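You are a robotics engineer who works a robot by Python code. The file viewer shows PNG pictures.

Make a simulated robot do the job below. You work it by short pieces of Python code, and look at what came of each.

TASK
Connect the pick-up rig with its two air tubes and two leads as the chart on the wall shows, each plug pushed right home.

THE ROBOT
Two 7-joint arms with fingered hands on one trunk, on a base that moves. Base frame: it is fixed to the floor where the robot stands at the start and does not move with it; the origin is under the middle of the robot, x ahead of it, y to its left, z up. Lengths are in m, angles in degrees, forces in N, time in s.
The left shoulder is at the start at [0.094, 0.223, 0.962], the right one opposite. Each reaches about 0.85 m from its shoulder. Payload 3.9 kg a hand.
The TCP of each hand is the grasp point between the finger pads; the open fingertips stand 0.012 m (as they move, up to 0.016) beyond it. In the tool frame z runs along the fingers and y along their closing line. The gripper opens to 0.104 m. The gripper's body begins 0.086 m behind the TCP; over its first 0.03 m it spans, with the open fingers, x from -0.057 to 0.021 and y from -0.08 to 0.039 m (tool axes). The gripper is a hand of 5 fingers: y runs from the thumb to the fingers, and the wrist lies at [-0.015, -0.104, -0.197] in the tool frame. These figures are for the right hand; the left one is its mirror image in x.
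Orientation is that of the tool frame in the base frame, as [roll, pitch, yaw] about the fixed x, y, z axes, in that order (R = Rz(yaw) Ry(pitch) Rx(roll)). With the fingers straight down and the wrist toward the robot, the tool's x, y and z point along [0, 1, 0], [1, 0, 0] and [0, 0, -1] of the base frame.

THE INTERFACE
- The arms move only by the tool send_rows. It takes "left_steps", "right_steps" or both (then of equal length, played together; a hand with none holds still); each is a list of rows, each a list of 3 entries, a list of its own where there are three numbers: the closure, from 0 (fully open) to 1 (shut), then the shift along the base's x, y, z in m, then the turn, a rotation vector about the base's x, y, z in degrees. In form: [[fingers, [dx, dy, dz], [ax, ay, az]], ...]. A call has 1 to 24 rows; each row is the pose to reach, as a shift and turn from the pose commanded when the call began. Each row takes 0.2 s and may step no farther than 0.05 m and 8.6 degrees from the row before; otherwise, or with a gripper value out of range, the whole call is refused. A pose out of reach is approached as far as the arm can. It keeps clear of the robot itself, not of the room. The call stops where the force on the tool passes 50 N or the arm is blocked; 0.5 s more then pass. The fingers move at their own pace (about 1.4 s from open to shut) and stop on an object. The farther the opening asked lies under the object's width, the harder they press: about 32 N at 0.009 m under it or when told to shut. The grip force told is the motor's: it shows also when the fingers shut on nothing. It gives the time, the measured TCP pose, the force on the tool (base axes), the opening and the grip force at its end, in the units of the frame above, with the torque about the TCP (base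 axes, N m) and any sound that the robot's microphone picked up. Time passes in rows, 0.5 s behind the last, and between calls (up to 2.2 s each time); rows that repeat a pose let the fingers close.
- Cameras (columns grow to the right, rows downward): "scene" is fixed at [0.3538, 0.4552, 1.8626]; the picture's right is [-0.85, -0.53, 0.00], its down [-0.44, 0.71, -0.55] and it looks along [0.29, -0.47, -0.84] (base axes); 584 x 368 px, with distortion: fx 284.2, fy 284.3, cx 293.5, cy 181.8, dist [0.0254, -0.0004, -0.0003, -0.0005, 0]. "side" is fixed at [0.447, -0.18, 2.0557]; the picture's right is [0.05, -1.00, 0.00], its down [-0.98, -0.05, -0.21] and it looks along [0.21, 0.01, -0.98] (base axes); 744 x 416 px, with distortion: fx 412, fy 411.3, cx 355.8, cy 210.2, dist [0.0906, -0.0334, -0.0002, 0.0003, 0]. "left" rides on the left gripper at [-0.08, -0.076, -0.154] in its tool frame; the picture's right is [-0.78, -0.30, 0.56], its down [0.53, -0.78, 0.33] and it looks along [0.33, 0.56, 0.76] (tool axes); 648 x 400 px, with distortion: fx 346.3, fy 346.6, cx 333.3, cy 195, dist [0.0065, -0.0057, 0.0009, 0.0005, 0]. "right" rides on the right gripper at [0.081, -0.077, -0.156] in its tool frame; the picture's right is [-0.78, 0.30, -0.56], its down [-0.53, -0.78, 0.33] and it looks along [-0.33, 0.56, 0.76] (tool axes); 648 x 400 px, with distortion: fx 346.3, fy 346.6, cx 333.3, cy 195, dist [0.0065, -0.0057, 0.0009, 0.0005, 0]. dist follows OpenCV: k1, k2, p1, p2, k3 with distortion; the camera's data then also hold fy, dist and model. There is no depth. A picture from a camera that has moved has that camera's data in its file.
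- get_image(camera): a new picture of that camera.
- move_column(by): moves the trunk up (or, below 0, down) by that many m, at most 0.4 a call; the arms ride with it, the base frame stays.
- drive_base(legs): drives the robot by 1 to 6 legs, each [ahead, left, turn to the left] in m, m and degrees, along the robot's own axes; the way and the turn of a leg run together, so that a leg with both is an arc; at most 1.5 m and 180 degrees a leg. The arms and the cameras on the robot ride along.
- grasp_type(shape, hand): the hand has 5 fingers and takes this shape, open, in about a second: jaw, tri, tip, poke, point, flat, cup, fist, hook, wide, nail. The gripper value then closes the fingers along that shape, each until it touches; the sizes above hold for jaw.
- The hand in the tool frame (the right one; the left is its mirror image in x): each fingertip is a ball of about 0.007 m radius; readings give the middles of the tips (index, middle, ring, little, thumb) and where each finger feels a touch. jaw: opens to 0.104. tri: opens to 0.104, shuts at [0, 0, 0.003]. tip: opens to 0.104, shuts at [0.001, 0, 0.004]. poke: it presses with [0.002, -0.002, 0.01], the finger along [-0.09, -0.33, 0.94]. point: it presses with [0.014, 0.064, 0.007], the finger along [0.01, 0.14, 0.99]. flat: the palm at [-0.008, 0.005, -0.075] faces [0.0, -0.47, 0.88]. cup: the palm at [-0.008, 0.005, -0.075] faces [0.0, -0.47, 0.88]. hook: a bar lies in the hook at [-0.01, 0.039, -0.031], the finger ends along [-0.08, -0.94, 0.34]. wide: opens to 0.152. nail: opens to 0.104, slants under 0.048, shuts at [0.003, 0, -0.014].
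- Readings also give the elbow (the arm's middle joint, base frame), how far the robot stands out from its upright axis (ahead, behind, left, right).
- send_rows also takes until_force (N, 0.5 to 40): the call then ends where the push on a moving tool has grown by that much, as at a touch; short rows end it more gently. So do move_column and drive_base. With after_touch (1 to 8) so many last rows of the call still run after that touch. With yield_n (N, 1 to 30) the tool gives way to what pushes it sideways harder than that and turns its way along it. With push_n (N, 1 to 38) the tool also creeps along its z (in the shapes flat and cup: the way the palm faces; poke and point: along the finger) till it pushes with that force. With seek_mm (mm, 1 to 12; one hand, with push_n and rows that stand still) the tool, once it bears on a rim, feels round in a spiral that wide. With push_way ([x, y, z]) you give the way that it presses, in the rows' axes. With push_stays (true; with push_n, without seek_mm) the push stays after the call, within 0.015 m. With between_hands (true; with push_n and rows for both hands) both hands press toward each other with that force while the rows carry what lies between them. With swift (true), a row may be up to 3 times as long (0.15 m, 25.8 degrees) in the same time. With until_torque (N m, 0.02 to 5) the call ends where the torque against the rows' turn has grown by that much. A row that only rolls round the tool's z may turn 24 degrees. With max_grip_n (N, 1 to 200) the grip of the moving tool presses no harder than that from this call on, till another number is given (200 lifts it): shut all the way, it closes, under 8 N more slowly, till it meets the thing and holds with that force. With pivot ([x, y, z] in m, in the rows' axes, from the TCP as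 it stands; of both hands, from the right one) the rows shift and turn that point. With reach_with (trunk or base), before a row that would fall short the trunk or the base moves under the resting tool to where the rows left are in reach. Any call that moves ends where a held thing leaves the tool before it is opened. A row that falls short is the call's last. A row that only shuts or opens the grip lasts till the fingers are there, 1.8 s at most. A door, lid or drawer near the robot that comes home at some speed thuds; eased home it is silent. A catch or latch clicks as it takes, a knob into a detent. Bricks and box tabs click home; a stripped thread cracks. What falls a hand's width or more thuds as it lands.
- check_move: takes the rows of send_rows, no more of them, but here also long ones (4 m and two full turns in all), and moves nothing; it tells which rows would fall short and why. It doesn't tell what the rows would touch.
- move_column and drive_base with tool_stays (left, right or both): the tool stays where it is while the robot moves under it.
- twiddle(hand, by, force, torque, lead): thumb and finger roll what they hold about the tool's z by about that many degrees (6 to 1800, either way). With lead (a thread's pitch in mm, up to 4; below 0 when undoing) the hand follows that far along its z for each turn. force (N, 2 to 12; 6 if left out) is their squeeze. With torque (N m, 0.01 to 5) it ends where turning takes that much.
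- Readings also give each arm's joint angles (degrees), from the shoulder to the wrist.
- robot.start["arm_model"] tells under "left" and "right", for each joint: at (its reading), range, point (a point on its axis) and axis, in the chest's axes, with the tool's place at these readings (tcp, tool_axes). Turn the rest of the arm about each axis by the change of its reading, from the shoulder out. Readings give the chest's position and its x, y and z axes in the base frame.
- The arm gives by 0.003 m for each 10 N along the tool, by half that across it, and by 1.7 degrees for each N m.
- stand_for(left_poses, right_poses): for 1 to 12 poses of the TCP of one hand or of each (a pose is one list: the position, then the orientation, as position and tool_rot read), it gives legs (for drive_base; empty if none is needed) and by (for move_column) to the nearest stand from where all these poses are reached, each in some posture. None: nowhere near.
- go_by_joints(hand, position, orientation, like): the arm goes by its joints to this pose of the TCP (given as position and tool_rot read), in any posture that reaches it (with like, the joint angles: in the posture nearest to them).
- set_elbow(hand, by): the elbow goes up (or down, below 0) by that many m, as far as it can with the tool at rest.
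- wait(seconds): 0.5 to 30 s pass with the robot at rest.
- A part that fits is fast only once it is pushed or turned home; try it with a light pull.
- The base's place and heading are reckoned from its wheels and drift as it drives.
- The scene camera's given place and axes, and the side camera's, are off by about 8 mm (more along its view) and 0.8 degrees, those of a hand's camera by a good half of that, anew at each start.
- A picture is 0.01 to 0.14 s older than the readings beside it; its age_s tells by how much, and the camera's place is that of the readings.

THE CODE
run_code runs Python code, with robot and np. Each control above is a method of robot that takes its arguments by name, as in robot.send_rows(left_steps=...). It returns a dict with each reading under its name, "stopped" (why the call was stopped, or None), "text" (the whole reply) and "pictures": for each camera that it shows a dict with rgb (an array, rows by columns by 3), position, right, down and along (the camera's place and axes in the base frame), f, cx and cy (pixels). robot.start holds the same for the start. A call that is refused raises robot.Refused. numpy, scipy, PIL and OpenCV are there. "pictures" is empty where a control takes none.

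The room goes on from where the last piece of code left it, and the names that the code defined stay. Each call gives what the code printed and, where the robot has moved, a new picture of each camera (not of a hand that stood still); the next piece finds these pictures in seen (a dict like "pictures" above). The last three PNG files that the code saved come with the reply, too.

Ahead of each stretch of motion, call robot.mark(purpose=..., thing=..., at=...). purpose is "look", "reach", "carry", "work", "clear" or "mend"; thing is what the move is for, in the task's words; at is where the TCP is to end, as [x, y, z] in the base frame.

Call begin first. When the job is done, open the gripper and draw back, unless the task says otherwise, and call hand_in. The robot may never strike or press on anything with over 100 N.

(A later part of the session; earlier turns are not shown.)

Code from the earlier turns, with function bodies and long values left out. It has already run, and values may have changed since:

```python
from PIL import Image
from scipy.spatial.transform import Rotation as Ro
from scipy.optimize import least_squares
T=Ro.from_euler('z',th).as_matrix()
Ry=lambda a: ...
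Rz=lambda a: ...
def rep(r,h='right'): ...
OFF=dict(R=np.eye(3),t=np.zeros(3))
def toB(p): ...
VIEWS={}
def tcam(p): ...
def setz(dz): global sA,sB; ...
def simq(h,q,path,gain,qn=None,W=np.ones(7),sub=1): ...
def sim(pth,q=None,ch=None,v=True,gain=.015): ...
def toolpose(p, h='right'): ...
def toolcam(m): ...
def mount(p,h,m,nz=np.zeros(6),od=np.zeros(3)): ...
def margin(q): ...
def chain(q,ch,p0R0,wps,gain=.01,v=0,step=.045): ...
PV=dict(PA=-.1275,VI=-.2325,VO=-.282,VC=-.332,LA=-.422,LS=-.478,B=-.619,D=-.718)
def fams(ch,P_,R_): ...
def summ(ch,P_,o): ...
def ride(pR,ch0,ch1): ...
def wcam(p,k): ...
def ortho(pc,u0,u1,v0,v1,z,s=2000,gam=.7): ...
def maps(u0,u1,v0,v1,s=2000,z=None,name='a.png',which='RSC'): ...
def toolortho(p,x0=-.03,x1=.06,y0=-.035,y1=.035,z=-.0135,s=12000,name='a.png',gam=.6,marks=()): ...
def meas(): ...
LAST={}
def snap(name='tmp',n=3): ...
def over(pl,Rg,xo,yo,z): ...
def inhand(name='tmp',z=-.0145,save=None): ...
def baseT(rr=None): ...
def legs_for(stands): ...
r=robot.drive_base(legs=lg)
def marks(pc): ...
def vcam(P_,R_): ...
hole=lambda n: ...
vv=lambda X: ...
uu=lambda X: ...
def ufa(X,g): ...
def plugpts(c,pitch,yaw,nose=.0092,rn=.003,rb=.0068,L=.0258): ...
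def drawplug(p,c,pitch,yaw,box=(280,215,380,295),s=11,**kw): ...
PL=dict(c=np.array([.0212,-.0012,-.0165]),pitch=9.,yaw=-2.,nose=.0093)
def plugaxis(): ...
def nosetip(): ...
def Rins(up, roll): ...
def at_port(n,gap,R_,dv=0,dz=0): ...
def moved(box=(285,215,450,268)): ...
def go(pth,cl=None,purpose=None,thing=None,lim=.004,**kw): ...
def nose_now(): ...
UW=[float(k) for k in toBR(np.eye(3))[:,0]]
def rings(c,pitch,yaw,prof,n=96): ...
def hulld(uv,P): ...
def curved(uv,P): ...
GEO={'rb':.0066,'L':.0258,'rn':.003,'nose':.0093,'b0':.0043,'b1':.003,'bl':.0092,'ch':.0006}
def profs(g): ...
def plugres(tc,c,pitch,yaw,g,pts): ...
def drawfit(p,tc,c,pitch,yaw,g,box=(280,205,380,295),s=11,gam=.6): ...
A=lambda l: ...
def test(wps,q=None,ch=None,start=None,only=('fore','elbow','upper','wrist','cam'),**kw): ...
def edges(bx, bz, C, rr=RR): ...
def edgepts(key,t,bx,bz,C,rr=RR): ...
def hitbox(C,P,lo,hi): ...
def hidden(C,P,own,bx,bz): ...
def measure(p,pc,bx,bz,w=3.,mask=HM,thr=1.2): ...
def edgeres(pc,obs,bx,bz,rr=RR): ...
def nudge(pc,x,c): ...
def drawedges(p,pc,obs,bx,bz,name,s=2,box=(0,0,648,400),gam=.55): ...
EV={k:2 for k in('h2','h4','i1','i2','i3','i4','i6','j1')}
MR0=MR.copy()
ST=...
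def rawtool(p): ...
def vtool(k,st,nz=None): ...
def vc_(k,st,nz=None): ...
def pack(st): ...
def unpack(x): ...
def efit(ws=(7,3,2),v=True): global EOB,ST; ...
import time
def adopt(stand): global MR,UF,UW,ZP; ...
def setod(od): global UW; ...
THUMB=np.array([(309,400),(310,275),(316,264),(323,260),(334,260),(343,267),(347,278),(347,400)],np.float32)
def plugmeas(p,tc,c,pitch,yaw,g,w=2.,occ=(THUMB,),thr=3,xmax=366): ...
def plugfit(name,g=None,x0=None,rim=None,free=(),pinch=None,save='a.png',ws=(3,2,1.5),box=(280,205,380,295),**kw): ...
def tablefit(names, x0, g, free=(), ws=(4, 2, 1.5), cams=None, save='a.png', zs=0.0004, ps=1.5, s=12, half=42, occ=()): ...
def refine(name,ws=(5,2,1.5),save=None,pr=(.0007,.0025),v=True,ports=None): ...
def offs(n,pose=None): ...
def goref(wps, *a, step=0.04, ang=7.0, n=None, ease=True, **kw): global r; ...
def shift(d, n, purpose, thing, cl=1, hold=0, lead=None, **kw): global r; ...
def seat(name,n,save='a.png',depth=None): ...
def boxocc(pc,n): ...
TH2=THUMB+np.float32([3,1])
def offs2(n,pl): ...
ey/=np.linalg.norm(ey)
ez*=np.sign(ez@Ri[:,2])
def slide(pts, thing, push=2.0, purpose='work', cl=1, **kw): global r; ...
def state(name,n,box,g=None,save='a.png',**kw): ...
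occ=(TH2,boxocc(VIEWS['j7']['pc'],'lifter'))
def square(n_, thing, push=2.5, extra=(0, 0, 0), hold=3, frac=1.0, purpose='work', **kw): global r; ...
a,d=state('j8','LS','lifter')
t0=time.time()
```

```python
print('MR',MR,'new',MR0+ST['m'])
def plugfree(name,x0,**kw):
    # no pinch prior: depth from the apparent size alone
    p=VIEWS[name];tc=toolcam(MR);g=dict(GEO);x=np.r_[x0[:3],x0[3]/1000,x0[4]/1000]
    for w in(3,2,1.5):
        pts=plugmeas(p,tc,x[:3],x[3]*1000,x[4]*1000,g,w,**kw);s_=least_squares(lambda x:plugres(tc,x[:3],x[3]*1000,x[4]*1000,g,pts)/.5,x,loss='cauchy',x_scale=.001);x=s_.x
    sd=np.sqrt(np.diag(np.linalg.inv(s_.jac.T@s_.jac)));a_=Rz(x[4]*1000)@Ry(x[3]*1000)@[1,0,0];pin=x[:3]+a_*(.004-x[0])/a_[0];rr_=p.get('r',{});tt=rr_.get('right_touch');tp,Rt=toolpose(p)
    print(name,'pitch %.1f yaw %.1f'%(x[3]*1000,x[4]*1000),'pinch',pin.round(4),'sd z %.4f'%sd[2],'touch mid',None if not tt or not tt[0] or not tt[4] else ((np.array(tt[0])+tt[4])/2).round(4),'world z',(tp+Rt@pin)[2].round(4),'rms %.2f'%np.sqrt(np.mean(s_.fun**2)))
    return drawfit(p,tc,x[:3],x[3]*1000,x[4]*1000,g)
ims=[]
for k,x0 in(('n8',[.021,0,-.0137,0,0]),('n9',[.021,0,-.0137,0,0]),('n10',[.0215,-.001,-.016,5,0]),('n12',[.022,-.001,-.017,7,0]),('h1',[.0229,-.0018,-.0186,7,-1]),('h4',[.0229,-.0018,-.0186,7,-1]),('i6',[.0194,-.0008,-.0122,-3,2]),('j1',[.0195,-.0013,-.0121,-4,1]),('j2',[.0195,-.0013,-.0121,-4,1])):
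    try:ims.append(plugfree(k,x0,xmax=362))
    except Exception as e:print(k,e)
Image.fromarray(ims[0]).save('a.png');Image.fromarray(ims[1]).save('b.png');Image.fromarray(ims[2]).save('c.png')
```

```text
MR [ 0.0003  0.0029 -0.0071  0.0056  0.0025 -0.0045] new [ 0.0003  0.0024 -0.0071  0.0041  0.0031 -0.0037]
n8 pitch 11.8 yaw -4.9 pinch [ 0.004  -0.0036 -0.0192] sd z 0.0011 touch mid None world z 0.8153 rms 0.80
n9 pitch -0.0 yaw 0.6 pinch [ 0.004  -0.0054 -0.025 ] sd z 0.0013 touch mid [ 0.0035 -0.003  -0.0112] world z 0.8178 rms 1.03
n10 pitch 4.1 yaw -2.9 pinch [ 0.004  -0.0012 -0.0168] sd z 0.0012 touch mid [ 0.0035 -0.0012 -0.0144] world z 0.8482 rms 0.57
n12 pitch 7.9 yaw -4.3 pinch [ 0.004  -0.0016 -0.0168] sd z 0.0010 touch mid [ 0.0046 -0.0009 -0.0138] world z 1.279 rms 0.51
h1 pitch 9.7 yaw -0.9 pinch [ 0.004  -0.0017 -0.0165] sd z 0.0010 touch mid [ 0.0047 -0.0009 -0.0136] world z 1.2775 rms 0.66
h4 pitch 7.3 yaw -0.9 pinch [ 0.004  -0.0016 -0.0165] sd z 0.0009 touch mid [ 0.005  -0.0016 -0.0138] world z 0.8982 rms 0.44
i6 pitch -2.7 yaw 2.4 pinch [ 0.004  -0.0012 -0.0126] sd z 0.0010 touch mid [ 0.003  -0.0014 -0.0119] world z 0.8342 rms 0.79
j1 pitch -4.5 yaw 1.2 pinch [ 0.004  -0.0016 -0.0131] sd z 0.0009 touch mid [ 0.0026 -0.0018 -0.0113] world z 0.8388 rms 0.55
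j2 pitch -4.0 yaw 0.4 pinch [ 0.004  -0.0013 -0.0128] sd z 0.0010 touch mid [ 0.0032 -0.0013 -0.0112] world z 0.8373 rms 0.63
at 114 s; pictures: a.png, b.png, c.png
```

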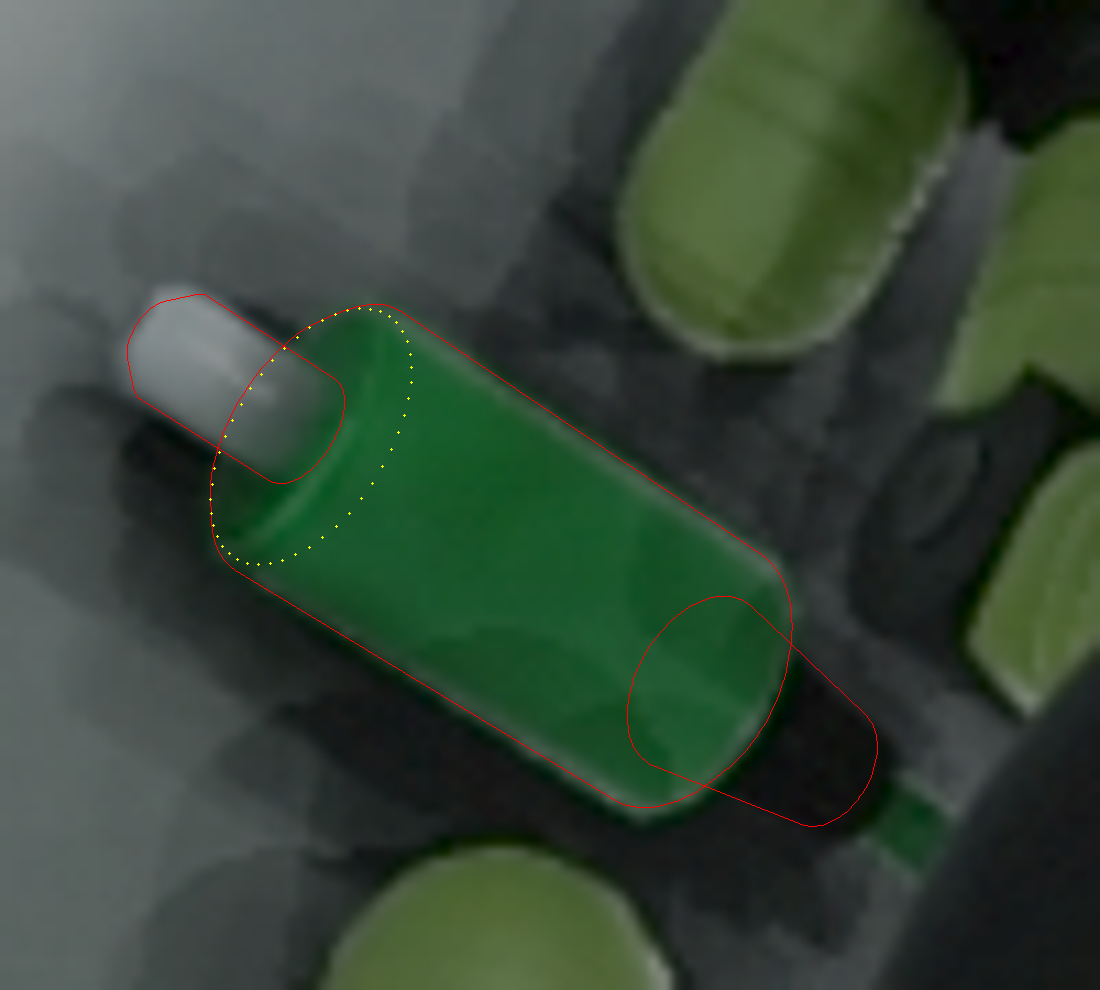

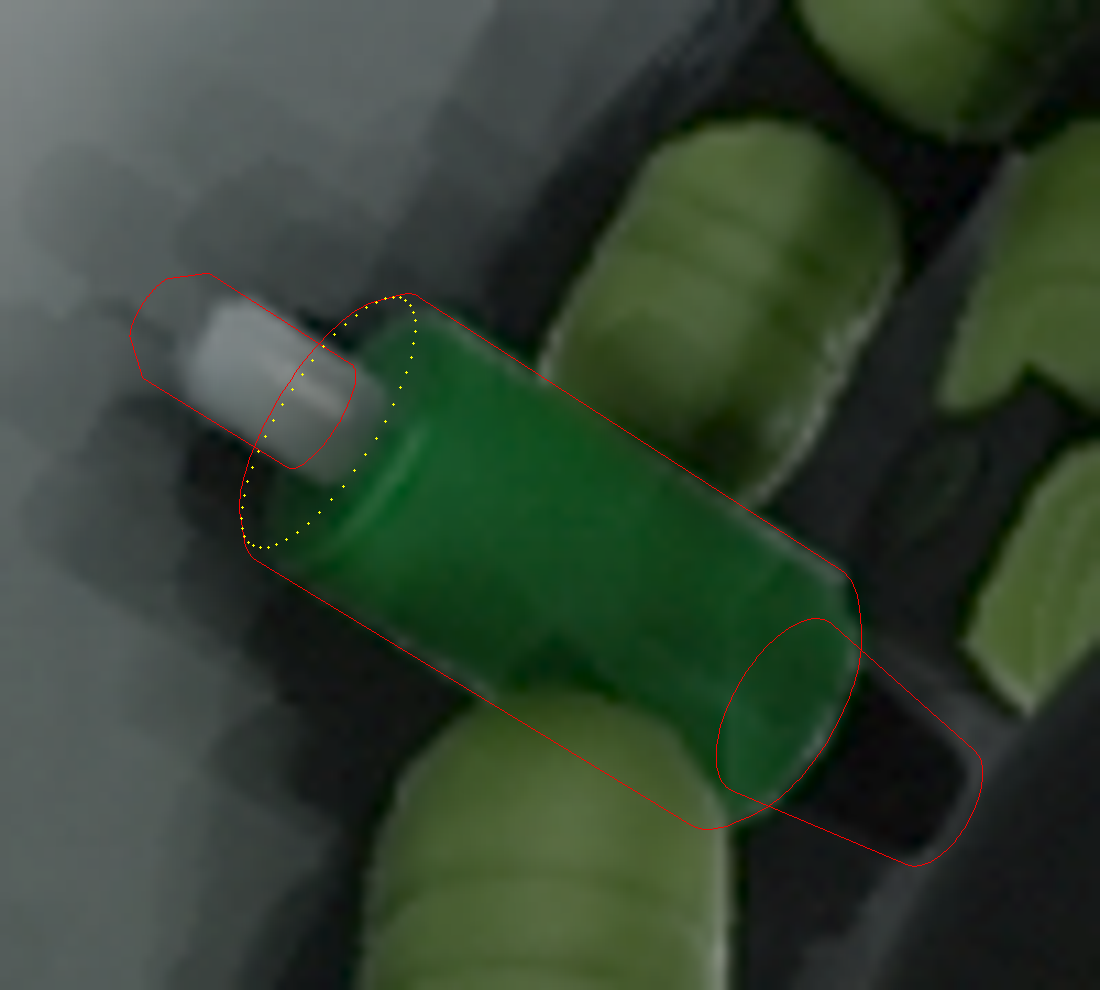

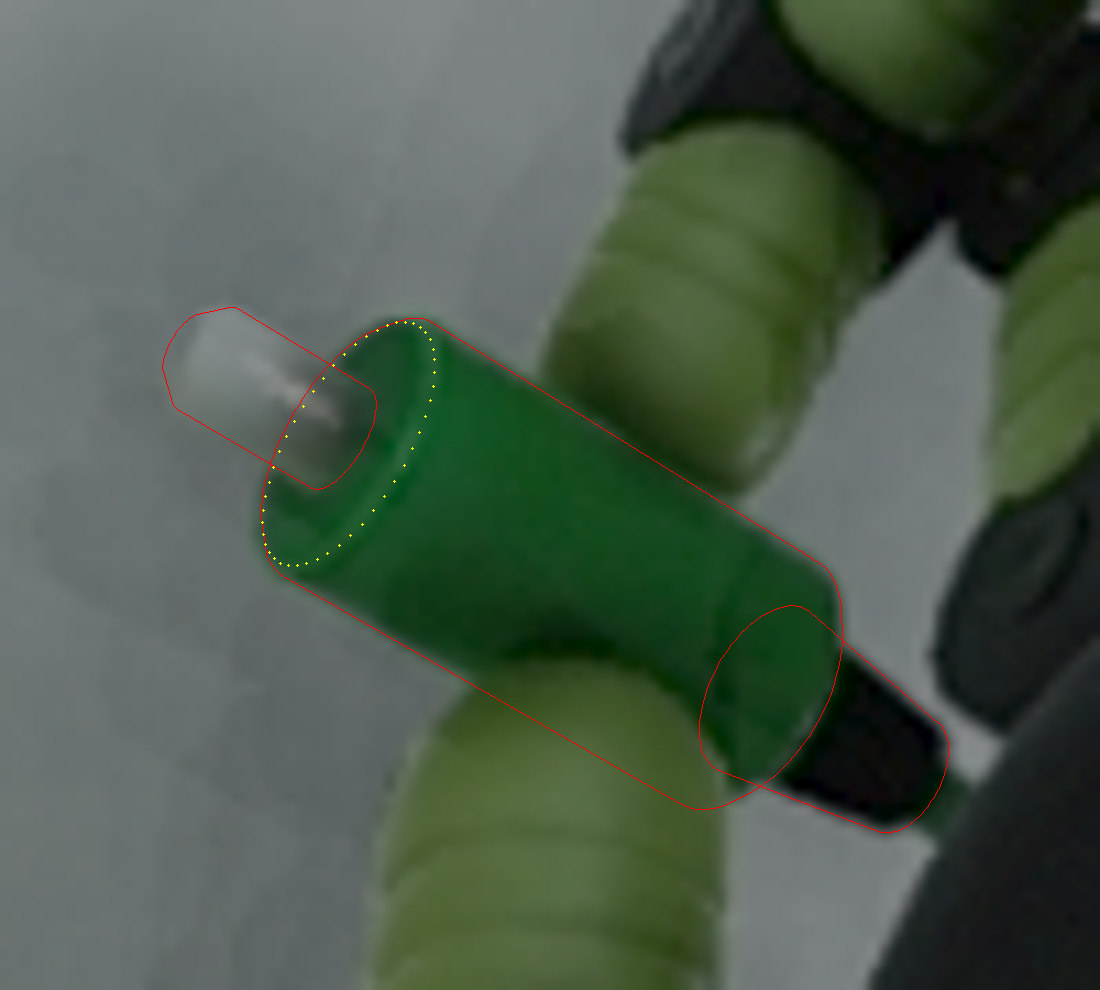

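```python
EV.pop('h2');adopt(2);PV.update(LA=-.4193,LS=-.4749,B=-.6165,D=-.7111)
refine('j8');a,_=plugfit('j8',occ=(TH2,boxocc(VIEWS['j8']['pc'],'lifter')),xmax=364,save=None);offs2('LS',a);PL.update(a)
Ri=Rins(2,42)
wps=[(LAST['ref'][0]+[-.006,0,-.0005],LAST['ref'][1]),(at_port('LS',.016,Ri),Ri)];test(wps)
goref(wps,1,'mend','green lead plug at LIFTER SENSE',n=3)
a,d=state('j9','LS','lifter')
```

```text
j8 TCP [ 0.7772 -0.4681  0.8347] read [ 0.7768 -0.4679  0.8342] pic [ 0.7766 -0.4676  0.834 ] sd [0.0001 0.0001 0.0004] rot [ 0.   -0.55  0.15] [('l000', 13, 0.1), ('l110', 26, 0.3), ('l200', 12, 0.1), ('l211', 16, -0.3), ('c010', 16, -0.4), ('c101', 13, -0.1), ('c201', 17, -0.3)]
j8 c [ 0.0195 -0.0042 -0.0154] pitch 12.0(1.3) yaw -9.1 {} at pinch [ 0.0046 -0.0018 -0.0122] felt [ 0.0046 -0.0018 -0.0121] tip [ 0.028  -0.0055 -0.0172] rms 0.23
   nose-hole mm [ 1.  -0.3  5.1] pinch [-24.2   0.4   4.7] plug up 1.0 left -1.6
   rows 2 q [ 53.  56. -81.  96. -99.  73. -28.] el [ 0.67 -0.77  1.15] (0.028, 'cam', 'wall') (0.012, 'hand', 'ctl') miss 0.000
t 115.4 stopped None | pos [0.7877, -0.4156, 0.8279] T [ 0.7592 -0.4656  0.8279] rot [-138.8, 14.1, 5.1] F [0.6, -0.5, 0.0] w 0.0055 13.1 q [53.2, 55.4, -80.8, 95.9, -98.2, 73.8, -28.5] el [0.7195, -0.7245, 1.1474] chest [0.314, -0.3942, 1.2665]
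    right_touch : [[0.0061, 0.0055, -0.0114], None, None, None, [0.0029, -0.0076, -0.0086]]
    right joints allow a turn about the tool's z of : [360.0, -230.0]
   now [ 0.7594 -0.4679  0.8279] aim [ 0.7601 -0.4684  0.8292] elbow [ 0.67 -0.77  1.15] (0.071, 'wrist', 'sheet')
j9 TCP [ 0.7604 -0.4685  0.8288] read [ 0.7594 -0.4679  0.8279] pic [ 0.7602 -0.4682  0.8276] sd [0.0001 0.0001 0.0003] rot [-0.15  0.02  0.13] [('l000', 15, -0.2), ('l110', 26, 0.1), ('l200', 17, 0.2), ('l211', 6, -0.2), ('c010', 9, 0.4), ('c101', 12, -0.0), ('c201', 20, -0.2)]
j9 c [ 0.021  -0.003  -0.0141] pitch 8.2(1.3) yaw -4.4 {} at pinch [ 0.0049 -0.0017 -0.0117] felt [ 0.0049 -0.0016 -0.0122] tip [ 0.0296 -0.0036 -0.0153] rms 0.46
   nose-hole mm [-14.5  -0.   -4. ] pinch [-41.2   0.2  -1.6] plug up -5.0 left -0.5
at 115 s; pictures: scene, right, side, a.png
```

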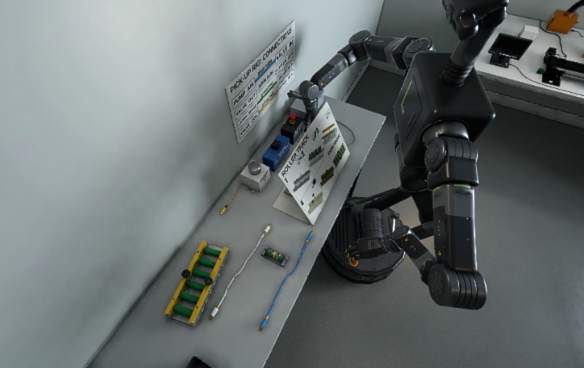

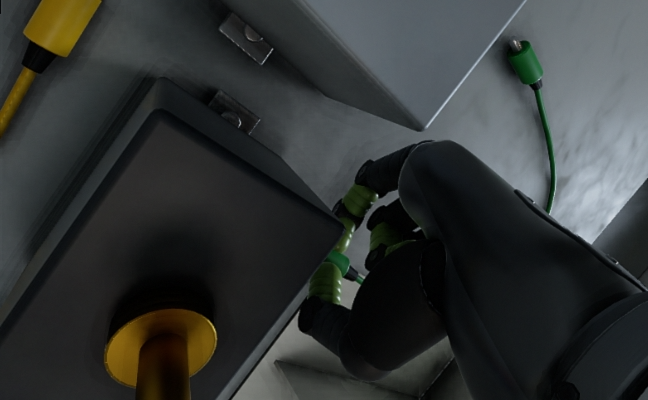

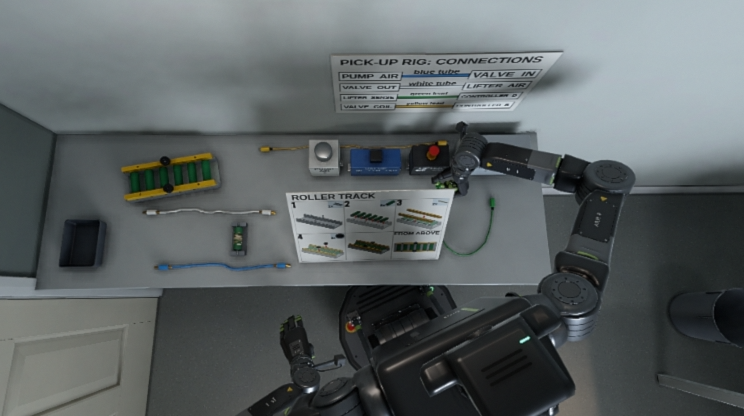

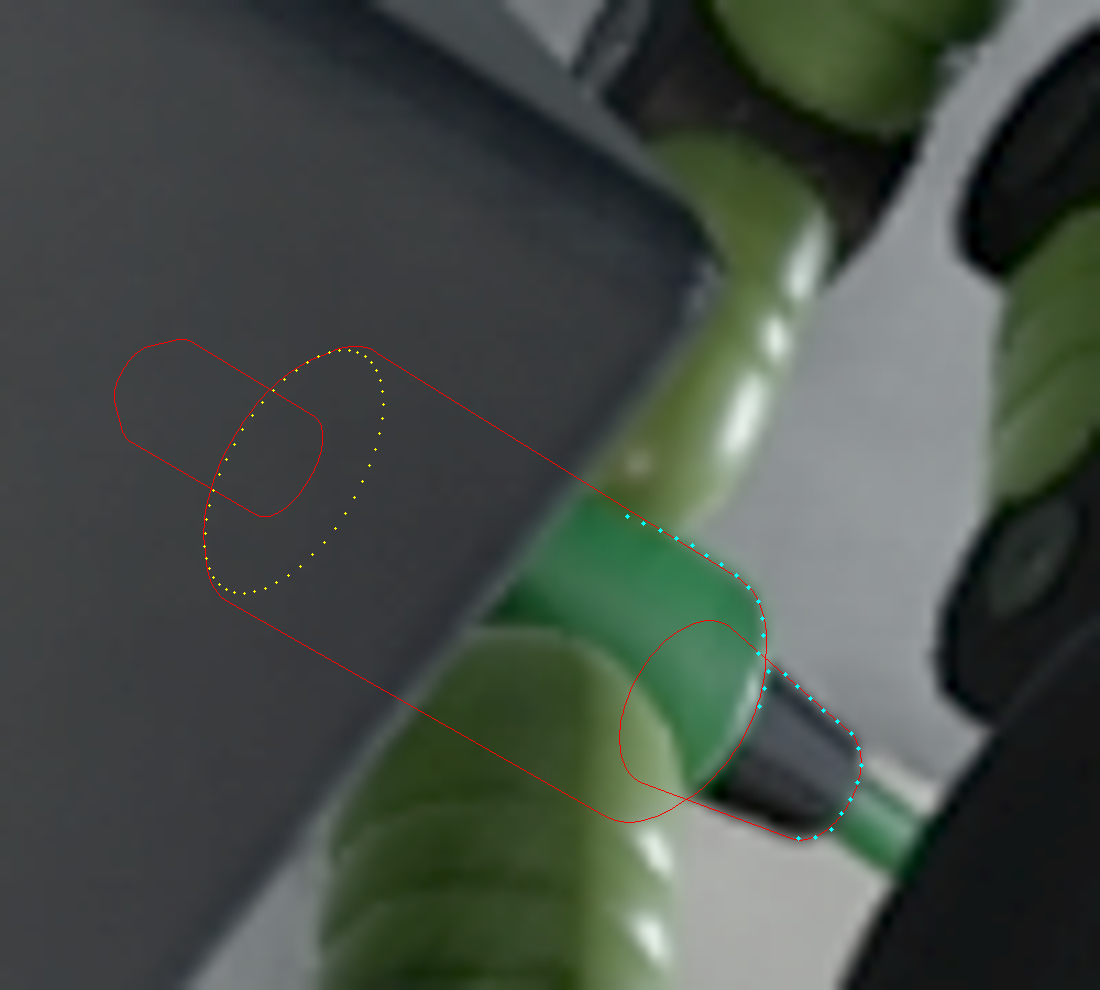

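```python
PL.update(a);Ri=Rins(1,42)
wps=[(at_port('LS',.003,Ri),Ri)];test(wps+[(at_port('LS',-.0088,Ri),Ri)])
goref(wps,1,'carry','green lead plug to LIFTER SENSE',n=3)
a,d=state('j10','LS','lifter');offs('LS')
```

```text
rows 3 q [  53.   56.  -81.   95. -103.   71.  -29.] el [ 0.67 -0.77  1.15] (0.024, 'cam', 'wall') (-0.0, 'hand', 'ctl') miss 0.000
t 116.4 stopped None | pos [0.8014, -0.4149, 0.8298] T [ 0.7729 -0.4658  0.8298] rot [-137.8, 7.8, 5.7] F [-0.1, 0.1, 0.2] w 0.0055 13.2 q [52.8, 56.8, -80.9, 98.6, -104.1, 69.9, -26.6] el [0.7151, -0.7323, 1.1545] chest [0.3139, -0.3943, 1.2665]
    right_touch : [[0.0057, 0.0055, -0.0116], None, None, None, [0.0037, -0.0083, -0.0089]]
    right joints allow a turn about the tool's z of : [360.0, -70.0]
   now [ 0.7731 -0.4681  0.8298] aim [ 0.7727 -0.4686  0.8295] elbow [ 0.67 -0.78  1.15] (0.063, 'wrist', 'sheet')
j10 TCP [ 0.7734 -0.4681  0.8304] read [ 0.7731 -0.4681  0.8298] pic [ 0.7735 -0.4683  0.8296] sd [0.0001 0.0001 0.0004] rot [0.01 0.31 0.07] [('l000', 13, -0.1), ('l110', 26, -0.0), ('l200', 14, 0.1), ('c010', 18, -0.4), ('c101', 14, -0.0), ('c201', 18, -0.2)]
j10 c [ 0.0214 -0.0029 -0.0144] pitch 7.8(1.3) yaw -3.7 {} at pinch [ 0.005  -0.0018 -0.0122] felt [ 0.005  -0.0018 -0.0124] tip [ 0.0301 -0.0034 -0.0156] rms 0.26
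   nose-hole mm [-1.9  0.   0.8] pinch [-29.    0.2   0.8] plug up 0.1 left -0.3
   nose-hole mm [-2.3  0.4  0.8] plug up 0.9 left -0.0
at 116 s; pictures: scene, right, side, a.png
```

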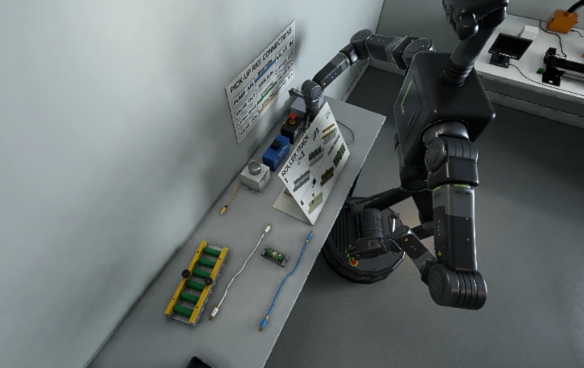

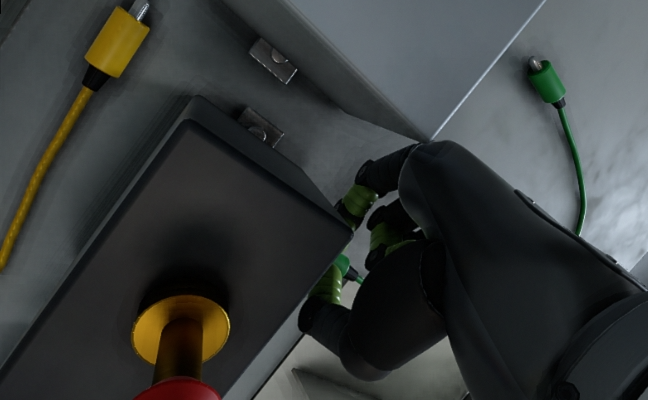

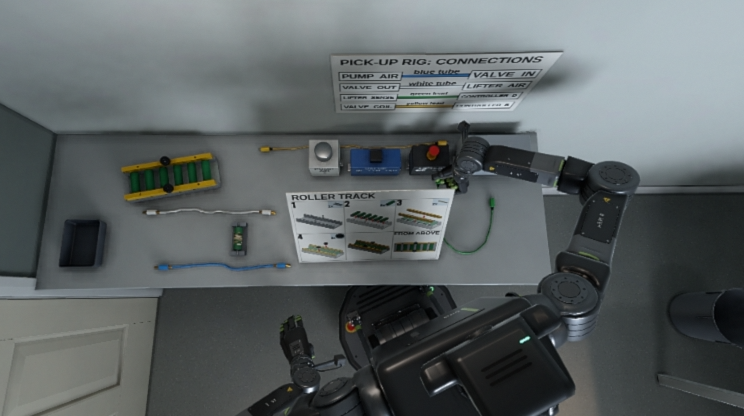

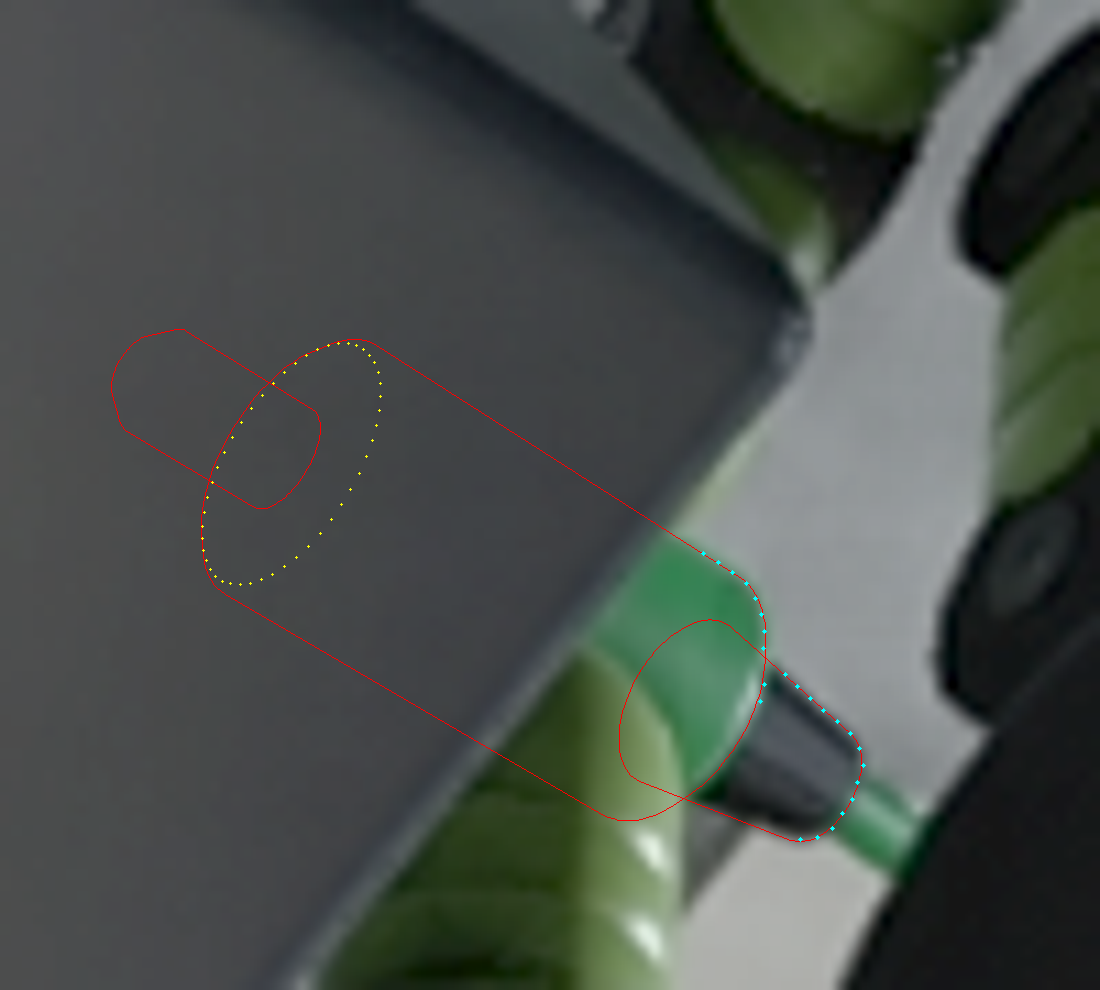

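```python
shift([.012,-.0003,0],10,'work','green lead plug into LIFTER SENSE',lead=1,until_force=8)
a,d=state('j11','LS','lifter');offs('LS')
```

```text
t 118.9 stopped stopped in row 10 (right hand): the force on the tool changed by as much as was asked; the commanded pose now lies on the row's line, as far along as the tool got | pos [0.8075, -0.4153, 0.8282] T [ 0.779  -0.4666  0.8282] rot [-137.9, 7.8, 5.6] F [-2.7, -0.1, 0.1] w 0.005 13.0 q [52.9, 56.5, -80.7, 97.4, -103.7, 70.1, -27.4] el [0.7178, -0.7311, 1.148] chest [0.3135, -0.3944, 1.2665]
    right_touch : [[0.0034, 0.0049, -0.0115], None, None, None, [0.0019, -0.0072, -0.0091]]
    right joints allow a turn about the tool's z of : [360.0, -70.0]
    stopped in row 10 (right hand) : the force on the tool changed by as much as was asked; the commanded pose now lies on the row's line, as far along as the tool got
   F table [-2.7  0.1  0.1] ["stopped in row 10 (right hand): the force on the tool changed by as much as was asked; the commanded pose now lies on the row's line, as far along as the tool got"]
j11 TCP [ 0.7786 -0.4695  0.8301] read [ 0.7791 -0.4688  0.8282] pic [ 0.7787 -0.4691  0.8283] sd [0.0001 0.0001 0.0004] rot [-0.04 -0.23  0.18] [('l000', 12, 0.0), ('l110', 26, 0.2), ('l200', 11, 0.1), ('l211', 15, -0.2), ('c010', 18, -0.4), ('c101', 11, -0.0), ('c201', 15, -0.2)]
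j11 c [ 0.0189 -0.003  -0.0131] pitch 4.1(1.0) yaw -4.9 {} at pinch [ 0.0038 -0.0017 -0.012 ] felt [ 0.0038 -0.0017 -0.012 ] tip [ 0.0277 -0.0037 -0.0137] rms 0.31
   nose-hole mm [ 0.7  0.1 -0.1] pinch [-24.   -1.3   0.5] plug up -1.3 left 3.1
   nose-hole mm [ 2.8 -1.   0.8] plug up 1.5 left -0.1
at 119 s; pictures: scene, right, side, a.png
```

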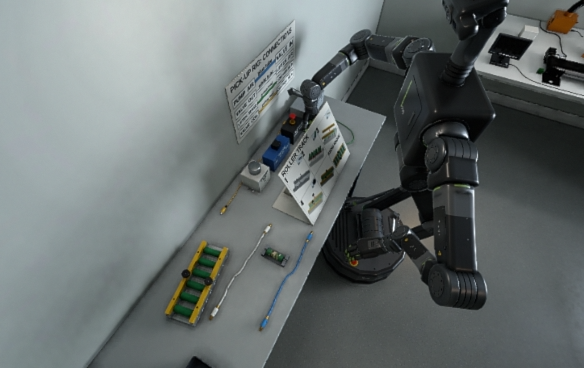

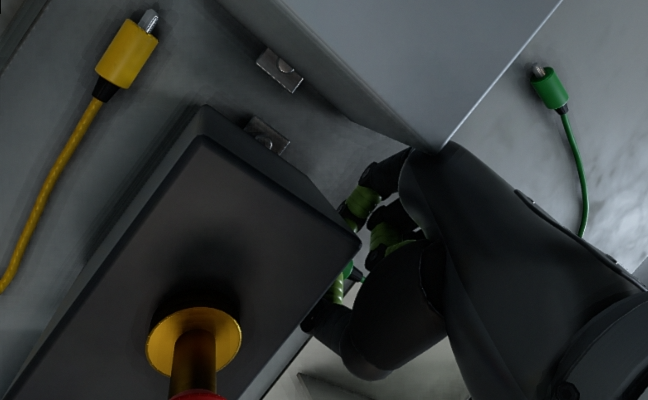

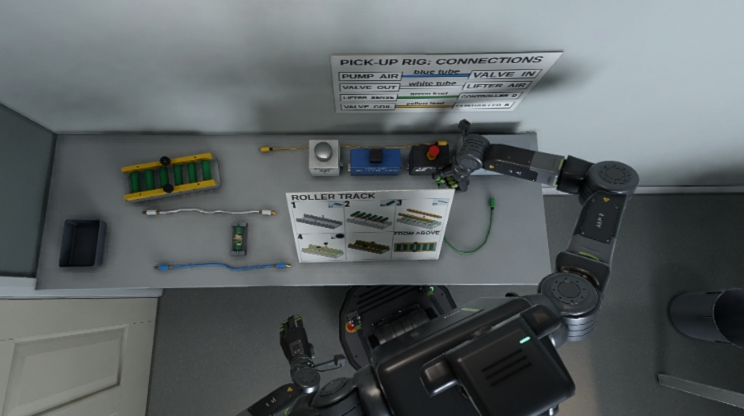

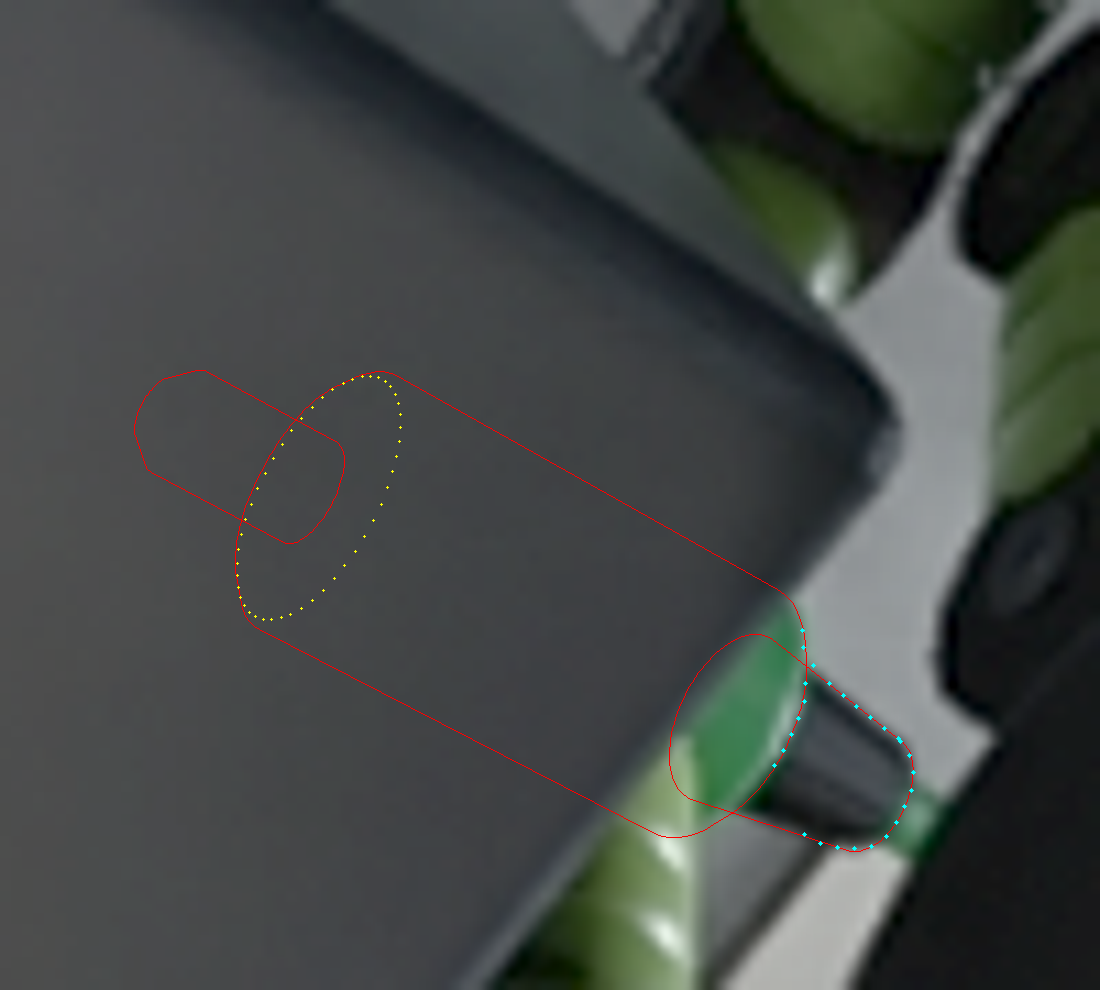

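```python
pts=[np.array([.001,.0005,0]),np.array([.002,.001,0])]+[np.array([.002,.001,0])]*5
slide(pts,'green lead plug into LIFTER SENSE',push=14)
a,d=state('j12','LS','lifter',x0=[.0189,-.003,-.0131,4,-5]);offs('LS')
```

```text
t 120.4 stopped None | pos [0.8078, -0.4152, 0.8292] T [ 0.7793 -0.4665  0.8292] rot [-138.1, 7.9, 5.1] F [-14.0, -3.0, 1.4] w 0.0049 12.8 q [53.0, 56.1, -80.6, 96.4, -103.4, 70.3, -27.6] el [0.7206, -0.7302, 1.1499] chest [0.3114, -0.3945, 1.265]
    left_mean force : [0.05, 0.09, -0.23]
    right_mean force : [-13.14, -2.45, 0.87]
    right_touch : [[0.0031, 0.0054, -0.0116], None, None, None, [0.0035, -0.0074, -0.0098]]
    right joints allow a turn about the tool's z of : [360.0, -230.0]
   F table [-14.2  -2.1   1.4] []
j12 TCP [ 0.7804 -0.4694  0.8289] read [ 0.7795 -0.4688  0.8292] pic [ 0.7804 -0.4686  0.829 ] sd [0.0001 0.0001 0.0004] rot [-0.02 -0.18  0.24] [('l000', 13, 0.0), ('l110', 26, 0.2), ('l200', 10, 0.1), ('l211', 18, -0.2), ('c010', 21, -0.3), ('c101', 14, 0.0), ('c201', 14, -0.2)]
j12 c [ 0.0176 -0.0025 -0.0132] pitch 3.5(1.3) yaw -4.5 {} at pinch [ 0.0033 -0.0014 -0.0123] felt [ 0.0033 -0.0014 -0.0124] tip [ 0.0263 -0.0032 -0.0137] rms 0.71
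   nose-hole mm [ 1.1 -0.4 -1.5] pinch [-22.2  -1.5  -0.6] plug up -2.1 left 2.8
   nose-hole mm [ 4.6 -1.1 -0.5] plug up 1.4 left -0.4
at 120 s; pictures: scene, side, a.png
```

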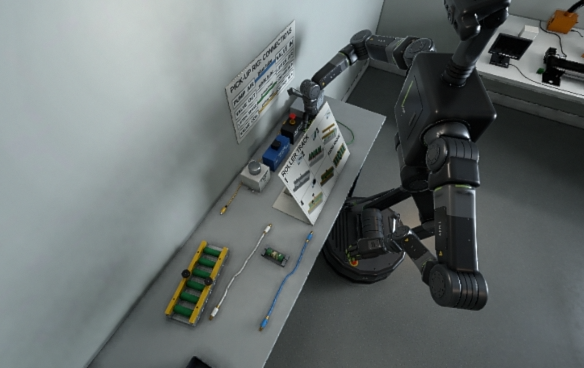

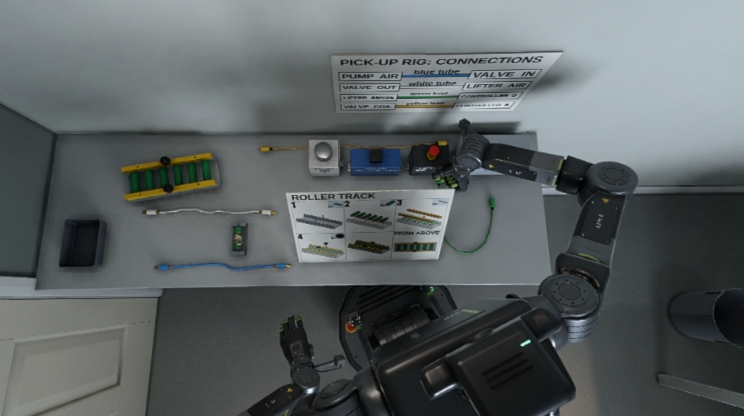

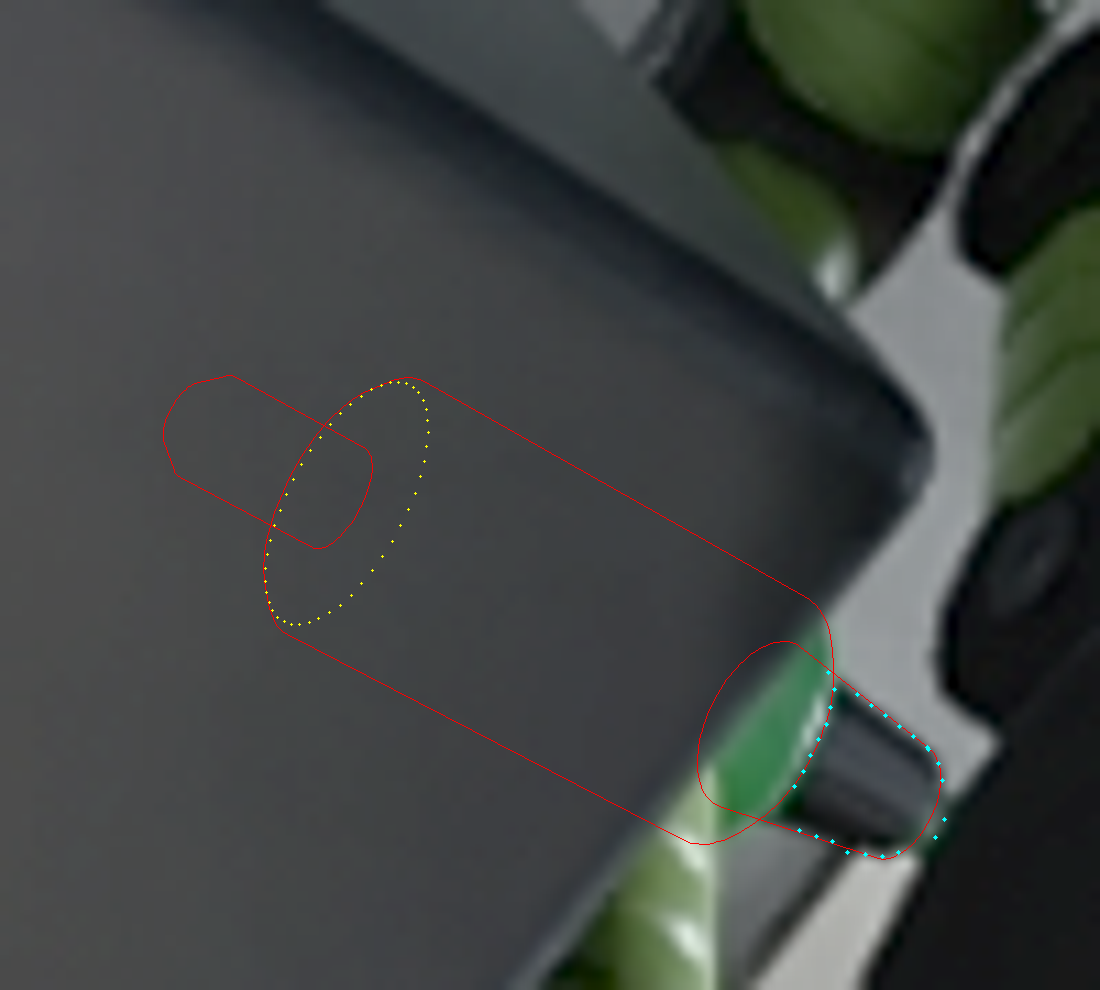

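```python
M=T@OFF['R'].T
robot.mark(purpose='mend',thing='green lead plug at LIFTER SENSE',at=[float(k) for k in (np.array(r['right_position'])+M@[-.005,0,.0035]).round(4)])
r=robot.send_rows(right_steps=[[1.,[float(k) for k in M@x],[0,0,0]] for x in ([-.006,-.0005,0],[-.0105,-.001,.0005],[-.0115,-.001,.0032])]);rep(r)
a,d=state('j13','LS','lifter',x0=[.0185,-.003,-.0131,4,-5])
```

```text
t 121.4 stopped None | pos [0.8046, -0.4168, 0.8319] T [ 0.776  -0.4679  0.8319] rot [-137.9, 7.9, 5.7] F [-0.2, -0.1, -1.2] w 0.005 12.8 q [52.9, 57.0, -80.5, 98.7, -103.8, 70.5, -26.7] el [0.7165, -0.7345, 1.1523] chest [0.3154, -0.3952, 1.2662]
    right_touch : [[0.0046, 0.005, -0.0113], None, None, None, [0.0044, -0.0073, -0.0092]]
    right joints allow a turn about the tool's z of : [360.0, -70.0]
j13 TCP [ 0.7758 -0.4691  0.8331] read [ 0.7762 -0.4702  0.8319] pic [ 0.7768 -0.4693  0.8319] sd [0.0001 0.0001 0.0004] rot [-0.04  0.    0.09] [('l000', 14, -0.1), ('l110', 26, 0.1), ('l200', 13, 0.1), ('l211', 13, -0.3), ('c010', 18, -0.2), ('c101', 14, -0.0), ('c201', 17, -0.1)]
j13 c [ 0.019  -0.0023 -0.0125] pitch 2.7(1.1) yaw -3.1 {} at pinch [ 0.0046 -0.0015 -0.0118] felt [ 0.0046 -0.0015 -0.0118] tip [ 0.0278 -0.0028 -0.0129] rms 0.29
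   nose-hole mm [-2.1  0.3  1.5] pinch [-26.8  -0.9   3.1] plug up -3.8 left 2.8
at 121 s; pictures: scene, right, side, a.png
```

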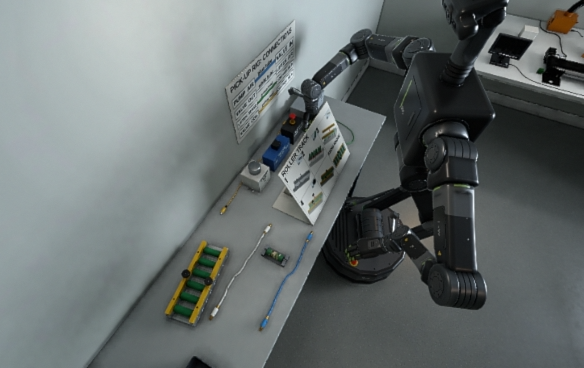

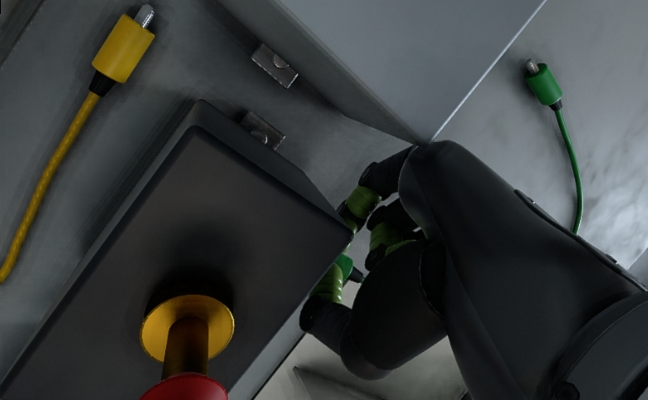

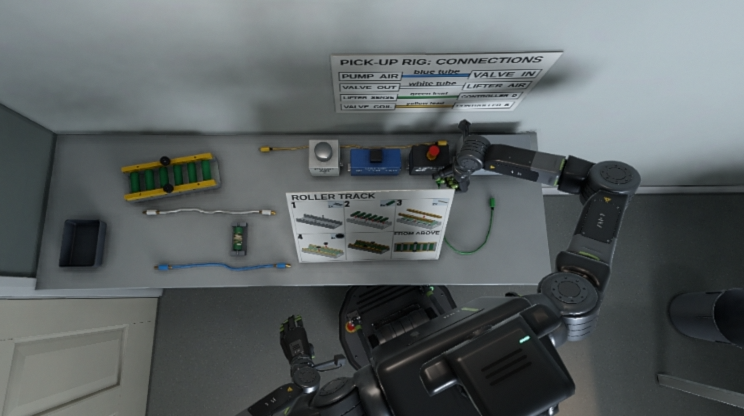

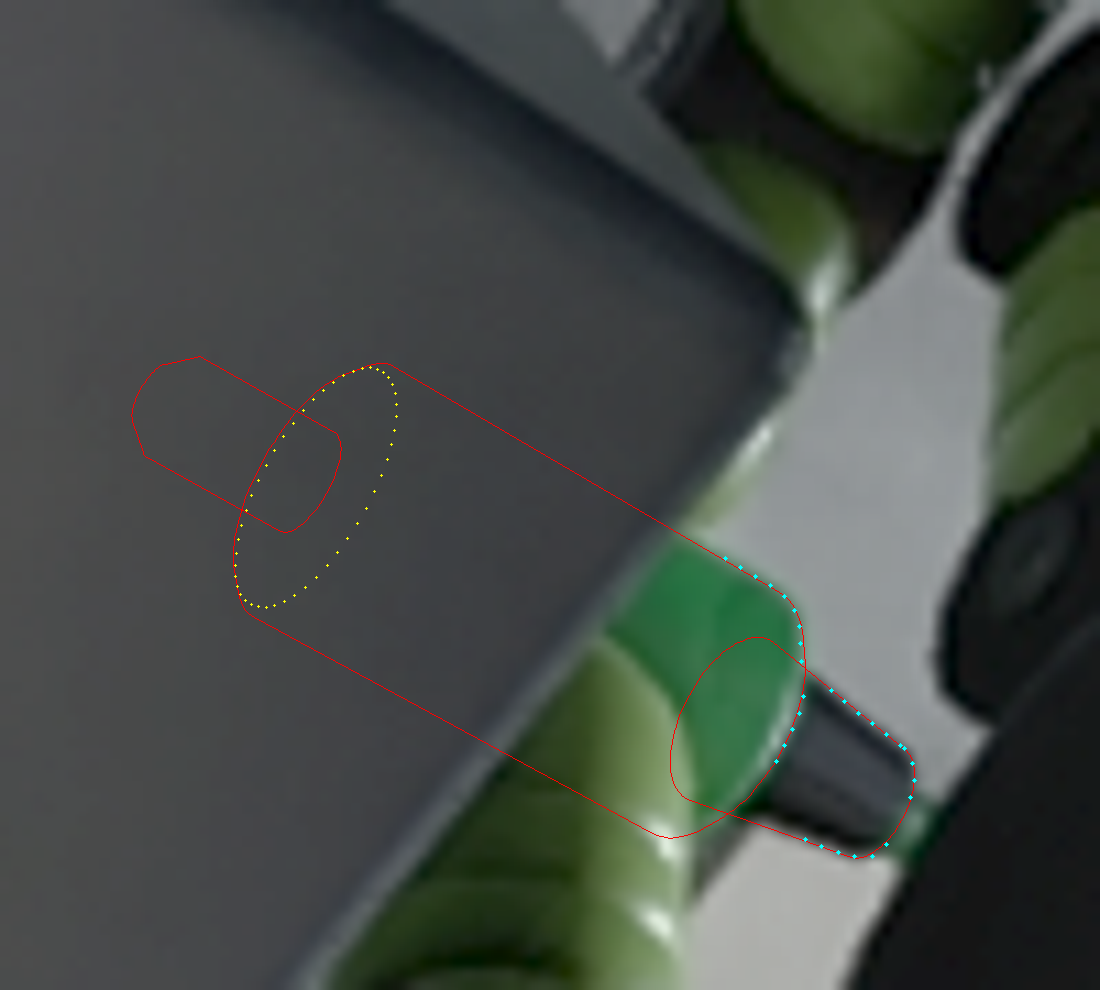

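```python
def feed(n,thing,dv=0,dz=0,depth=.007,force=5,up=0.,lead=2,step=.0013,purpose='work',frac=1.):
    # square the plug about its nose, put the nose on the port's axis, and feed it in till the force grows
    global r
    P_,R_=LAST['ref'];ax=R_@plugaxis();k=np.cross(ax,[np.cos(np.radians(up)),0,np.sin(np.radians(up))]);rv=k*frac;tip=R_@nosetip();d=hole(n)+[depth,dv,dz]-P_-tip;M=T@OFF['R'].T;gap=d[0]-depth
    u1=max(0,gap-.0012);us=list(np.linspace(0,u1,lead+1)[1:])+list(np.linspace(u1,d[0],int(np.ceil((d[0]-u1)/step))+1)[1:]);rw=[]
    for i,u in enumerate(us):
        t=min(1,(i+1)/lead);Q=Ro.from_rotvec(rv*t).as_matrix();rw.append([1.,[float(x) for x in M@(tip-Q@tip+[u,d[1]*t,d[2]*t])],[float(x) for x in np.degrees(M@rv*t)]])
    Pe=P_+tip-Q@tip+d;test([(Pe,Q@R_)]);robot.mark(purpose=purpose,thing=thing,at=[float(x) for x in toB(Pe).round(4)])
    r=robot.send_rows(right_steps=rw,until_force=force);rep(r);print('   rows',len(rw),'F table',(M.T@r['right_force']).round(1),[x for x in r['text'].split('\n') if not x.startswith(('left','right','trunk','robot','stands','chest','time','stopped'))])
PL.update(a)
feed('LS','green lead plug into LIFTER SENSE',dv=-.0006,dz=.0029,force=5)
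a,d=state('j14','LS','lifter');offs('LS')
```

```text
rows 2 q [  53.   57.  -80.  100. -108.   69.  -22.] el [ 0.67 -0.78  1.15] (0.035, 'cam', 'wall') (0.005, 'hand', 'ctl') miss 0.000
t 124.1 stopped stopped in row 9 (right hand): the force on the tool changed by as much as was asked; the commanded pose now lies on the row's line, as far along as the tool got | pos [0.8102, -0.4157, 0.8331] T [ 0.7817 -0.4672  0.8331] rot [-138.1, 3.8, 3.1] F [-2.3, -1.1, 1.1] w 0.005 13.1 q [52.4, 57.6, -80.6, 100.9, -108.8, 68.6, -21.5] el [0.7124, -0.7384, 1.1498] chest [0.3149, -0.3954, 1.2662]
    right_touch : [[0.0029, 0.0053, -0.0109], None, None, None, [0.0032, -0.0066, -0.0105]]
    right joints allow a turn about the tool's z of : [360.0, -60.0]
    stopped in row 9 (right hand) : the force on the tool changed by as much as was asked; the commanded pose now lies on the row's line, as far along as the tool got
   rows 9 F table [-2.4 -1.   1.1] []
j14 TCP [ 0.7824 -0.4689  0.8332] read [ 0.7818 -0.4694  0.8331] pic [ 0.7824 -0.4695  0.833 ] sd [0.0001 0.0001 0.0003] rot [0.1  0.05 0.08] [('l000', 13, -0.1), ('l111', 26, 0.2), ('l200', 11, 0.2), ('l210', 19, -0.6), ('c010', 23, -0.1), ('c101', 14, 0.0), ('c201', 17, -0.3)]
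j14 c [ 0.018  -0.0023 -0.0128] pitch 6.4(1.0) yaw -4.2 {} at pinch [ 0.0036 -0.0012 -0.0112] felt [ 0.0036 -0.0011 -0.0122] tip [ 0.0267 -0.0029 -0.0138] rms 0.42
   nose-hole mm [ 2.5 -1.2  4.4] pinch [-21.2  -0.6   2.9] plug up 3.7 left -1.6
   nose-hole mm [ 3.6 -0.7  3.6] plug up 0.2 left 0.2
at 124 s; pictures: scene, right, side, a.png
```

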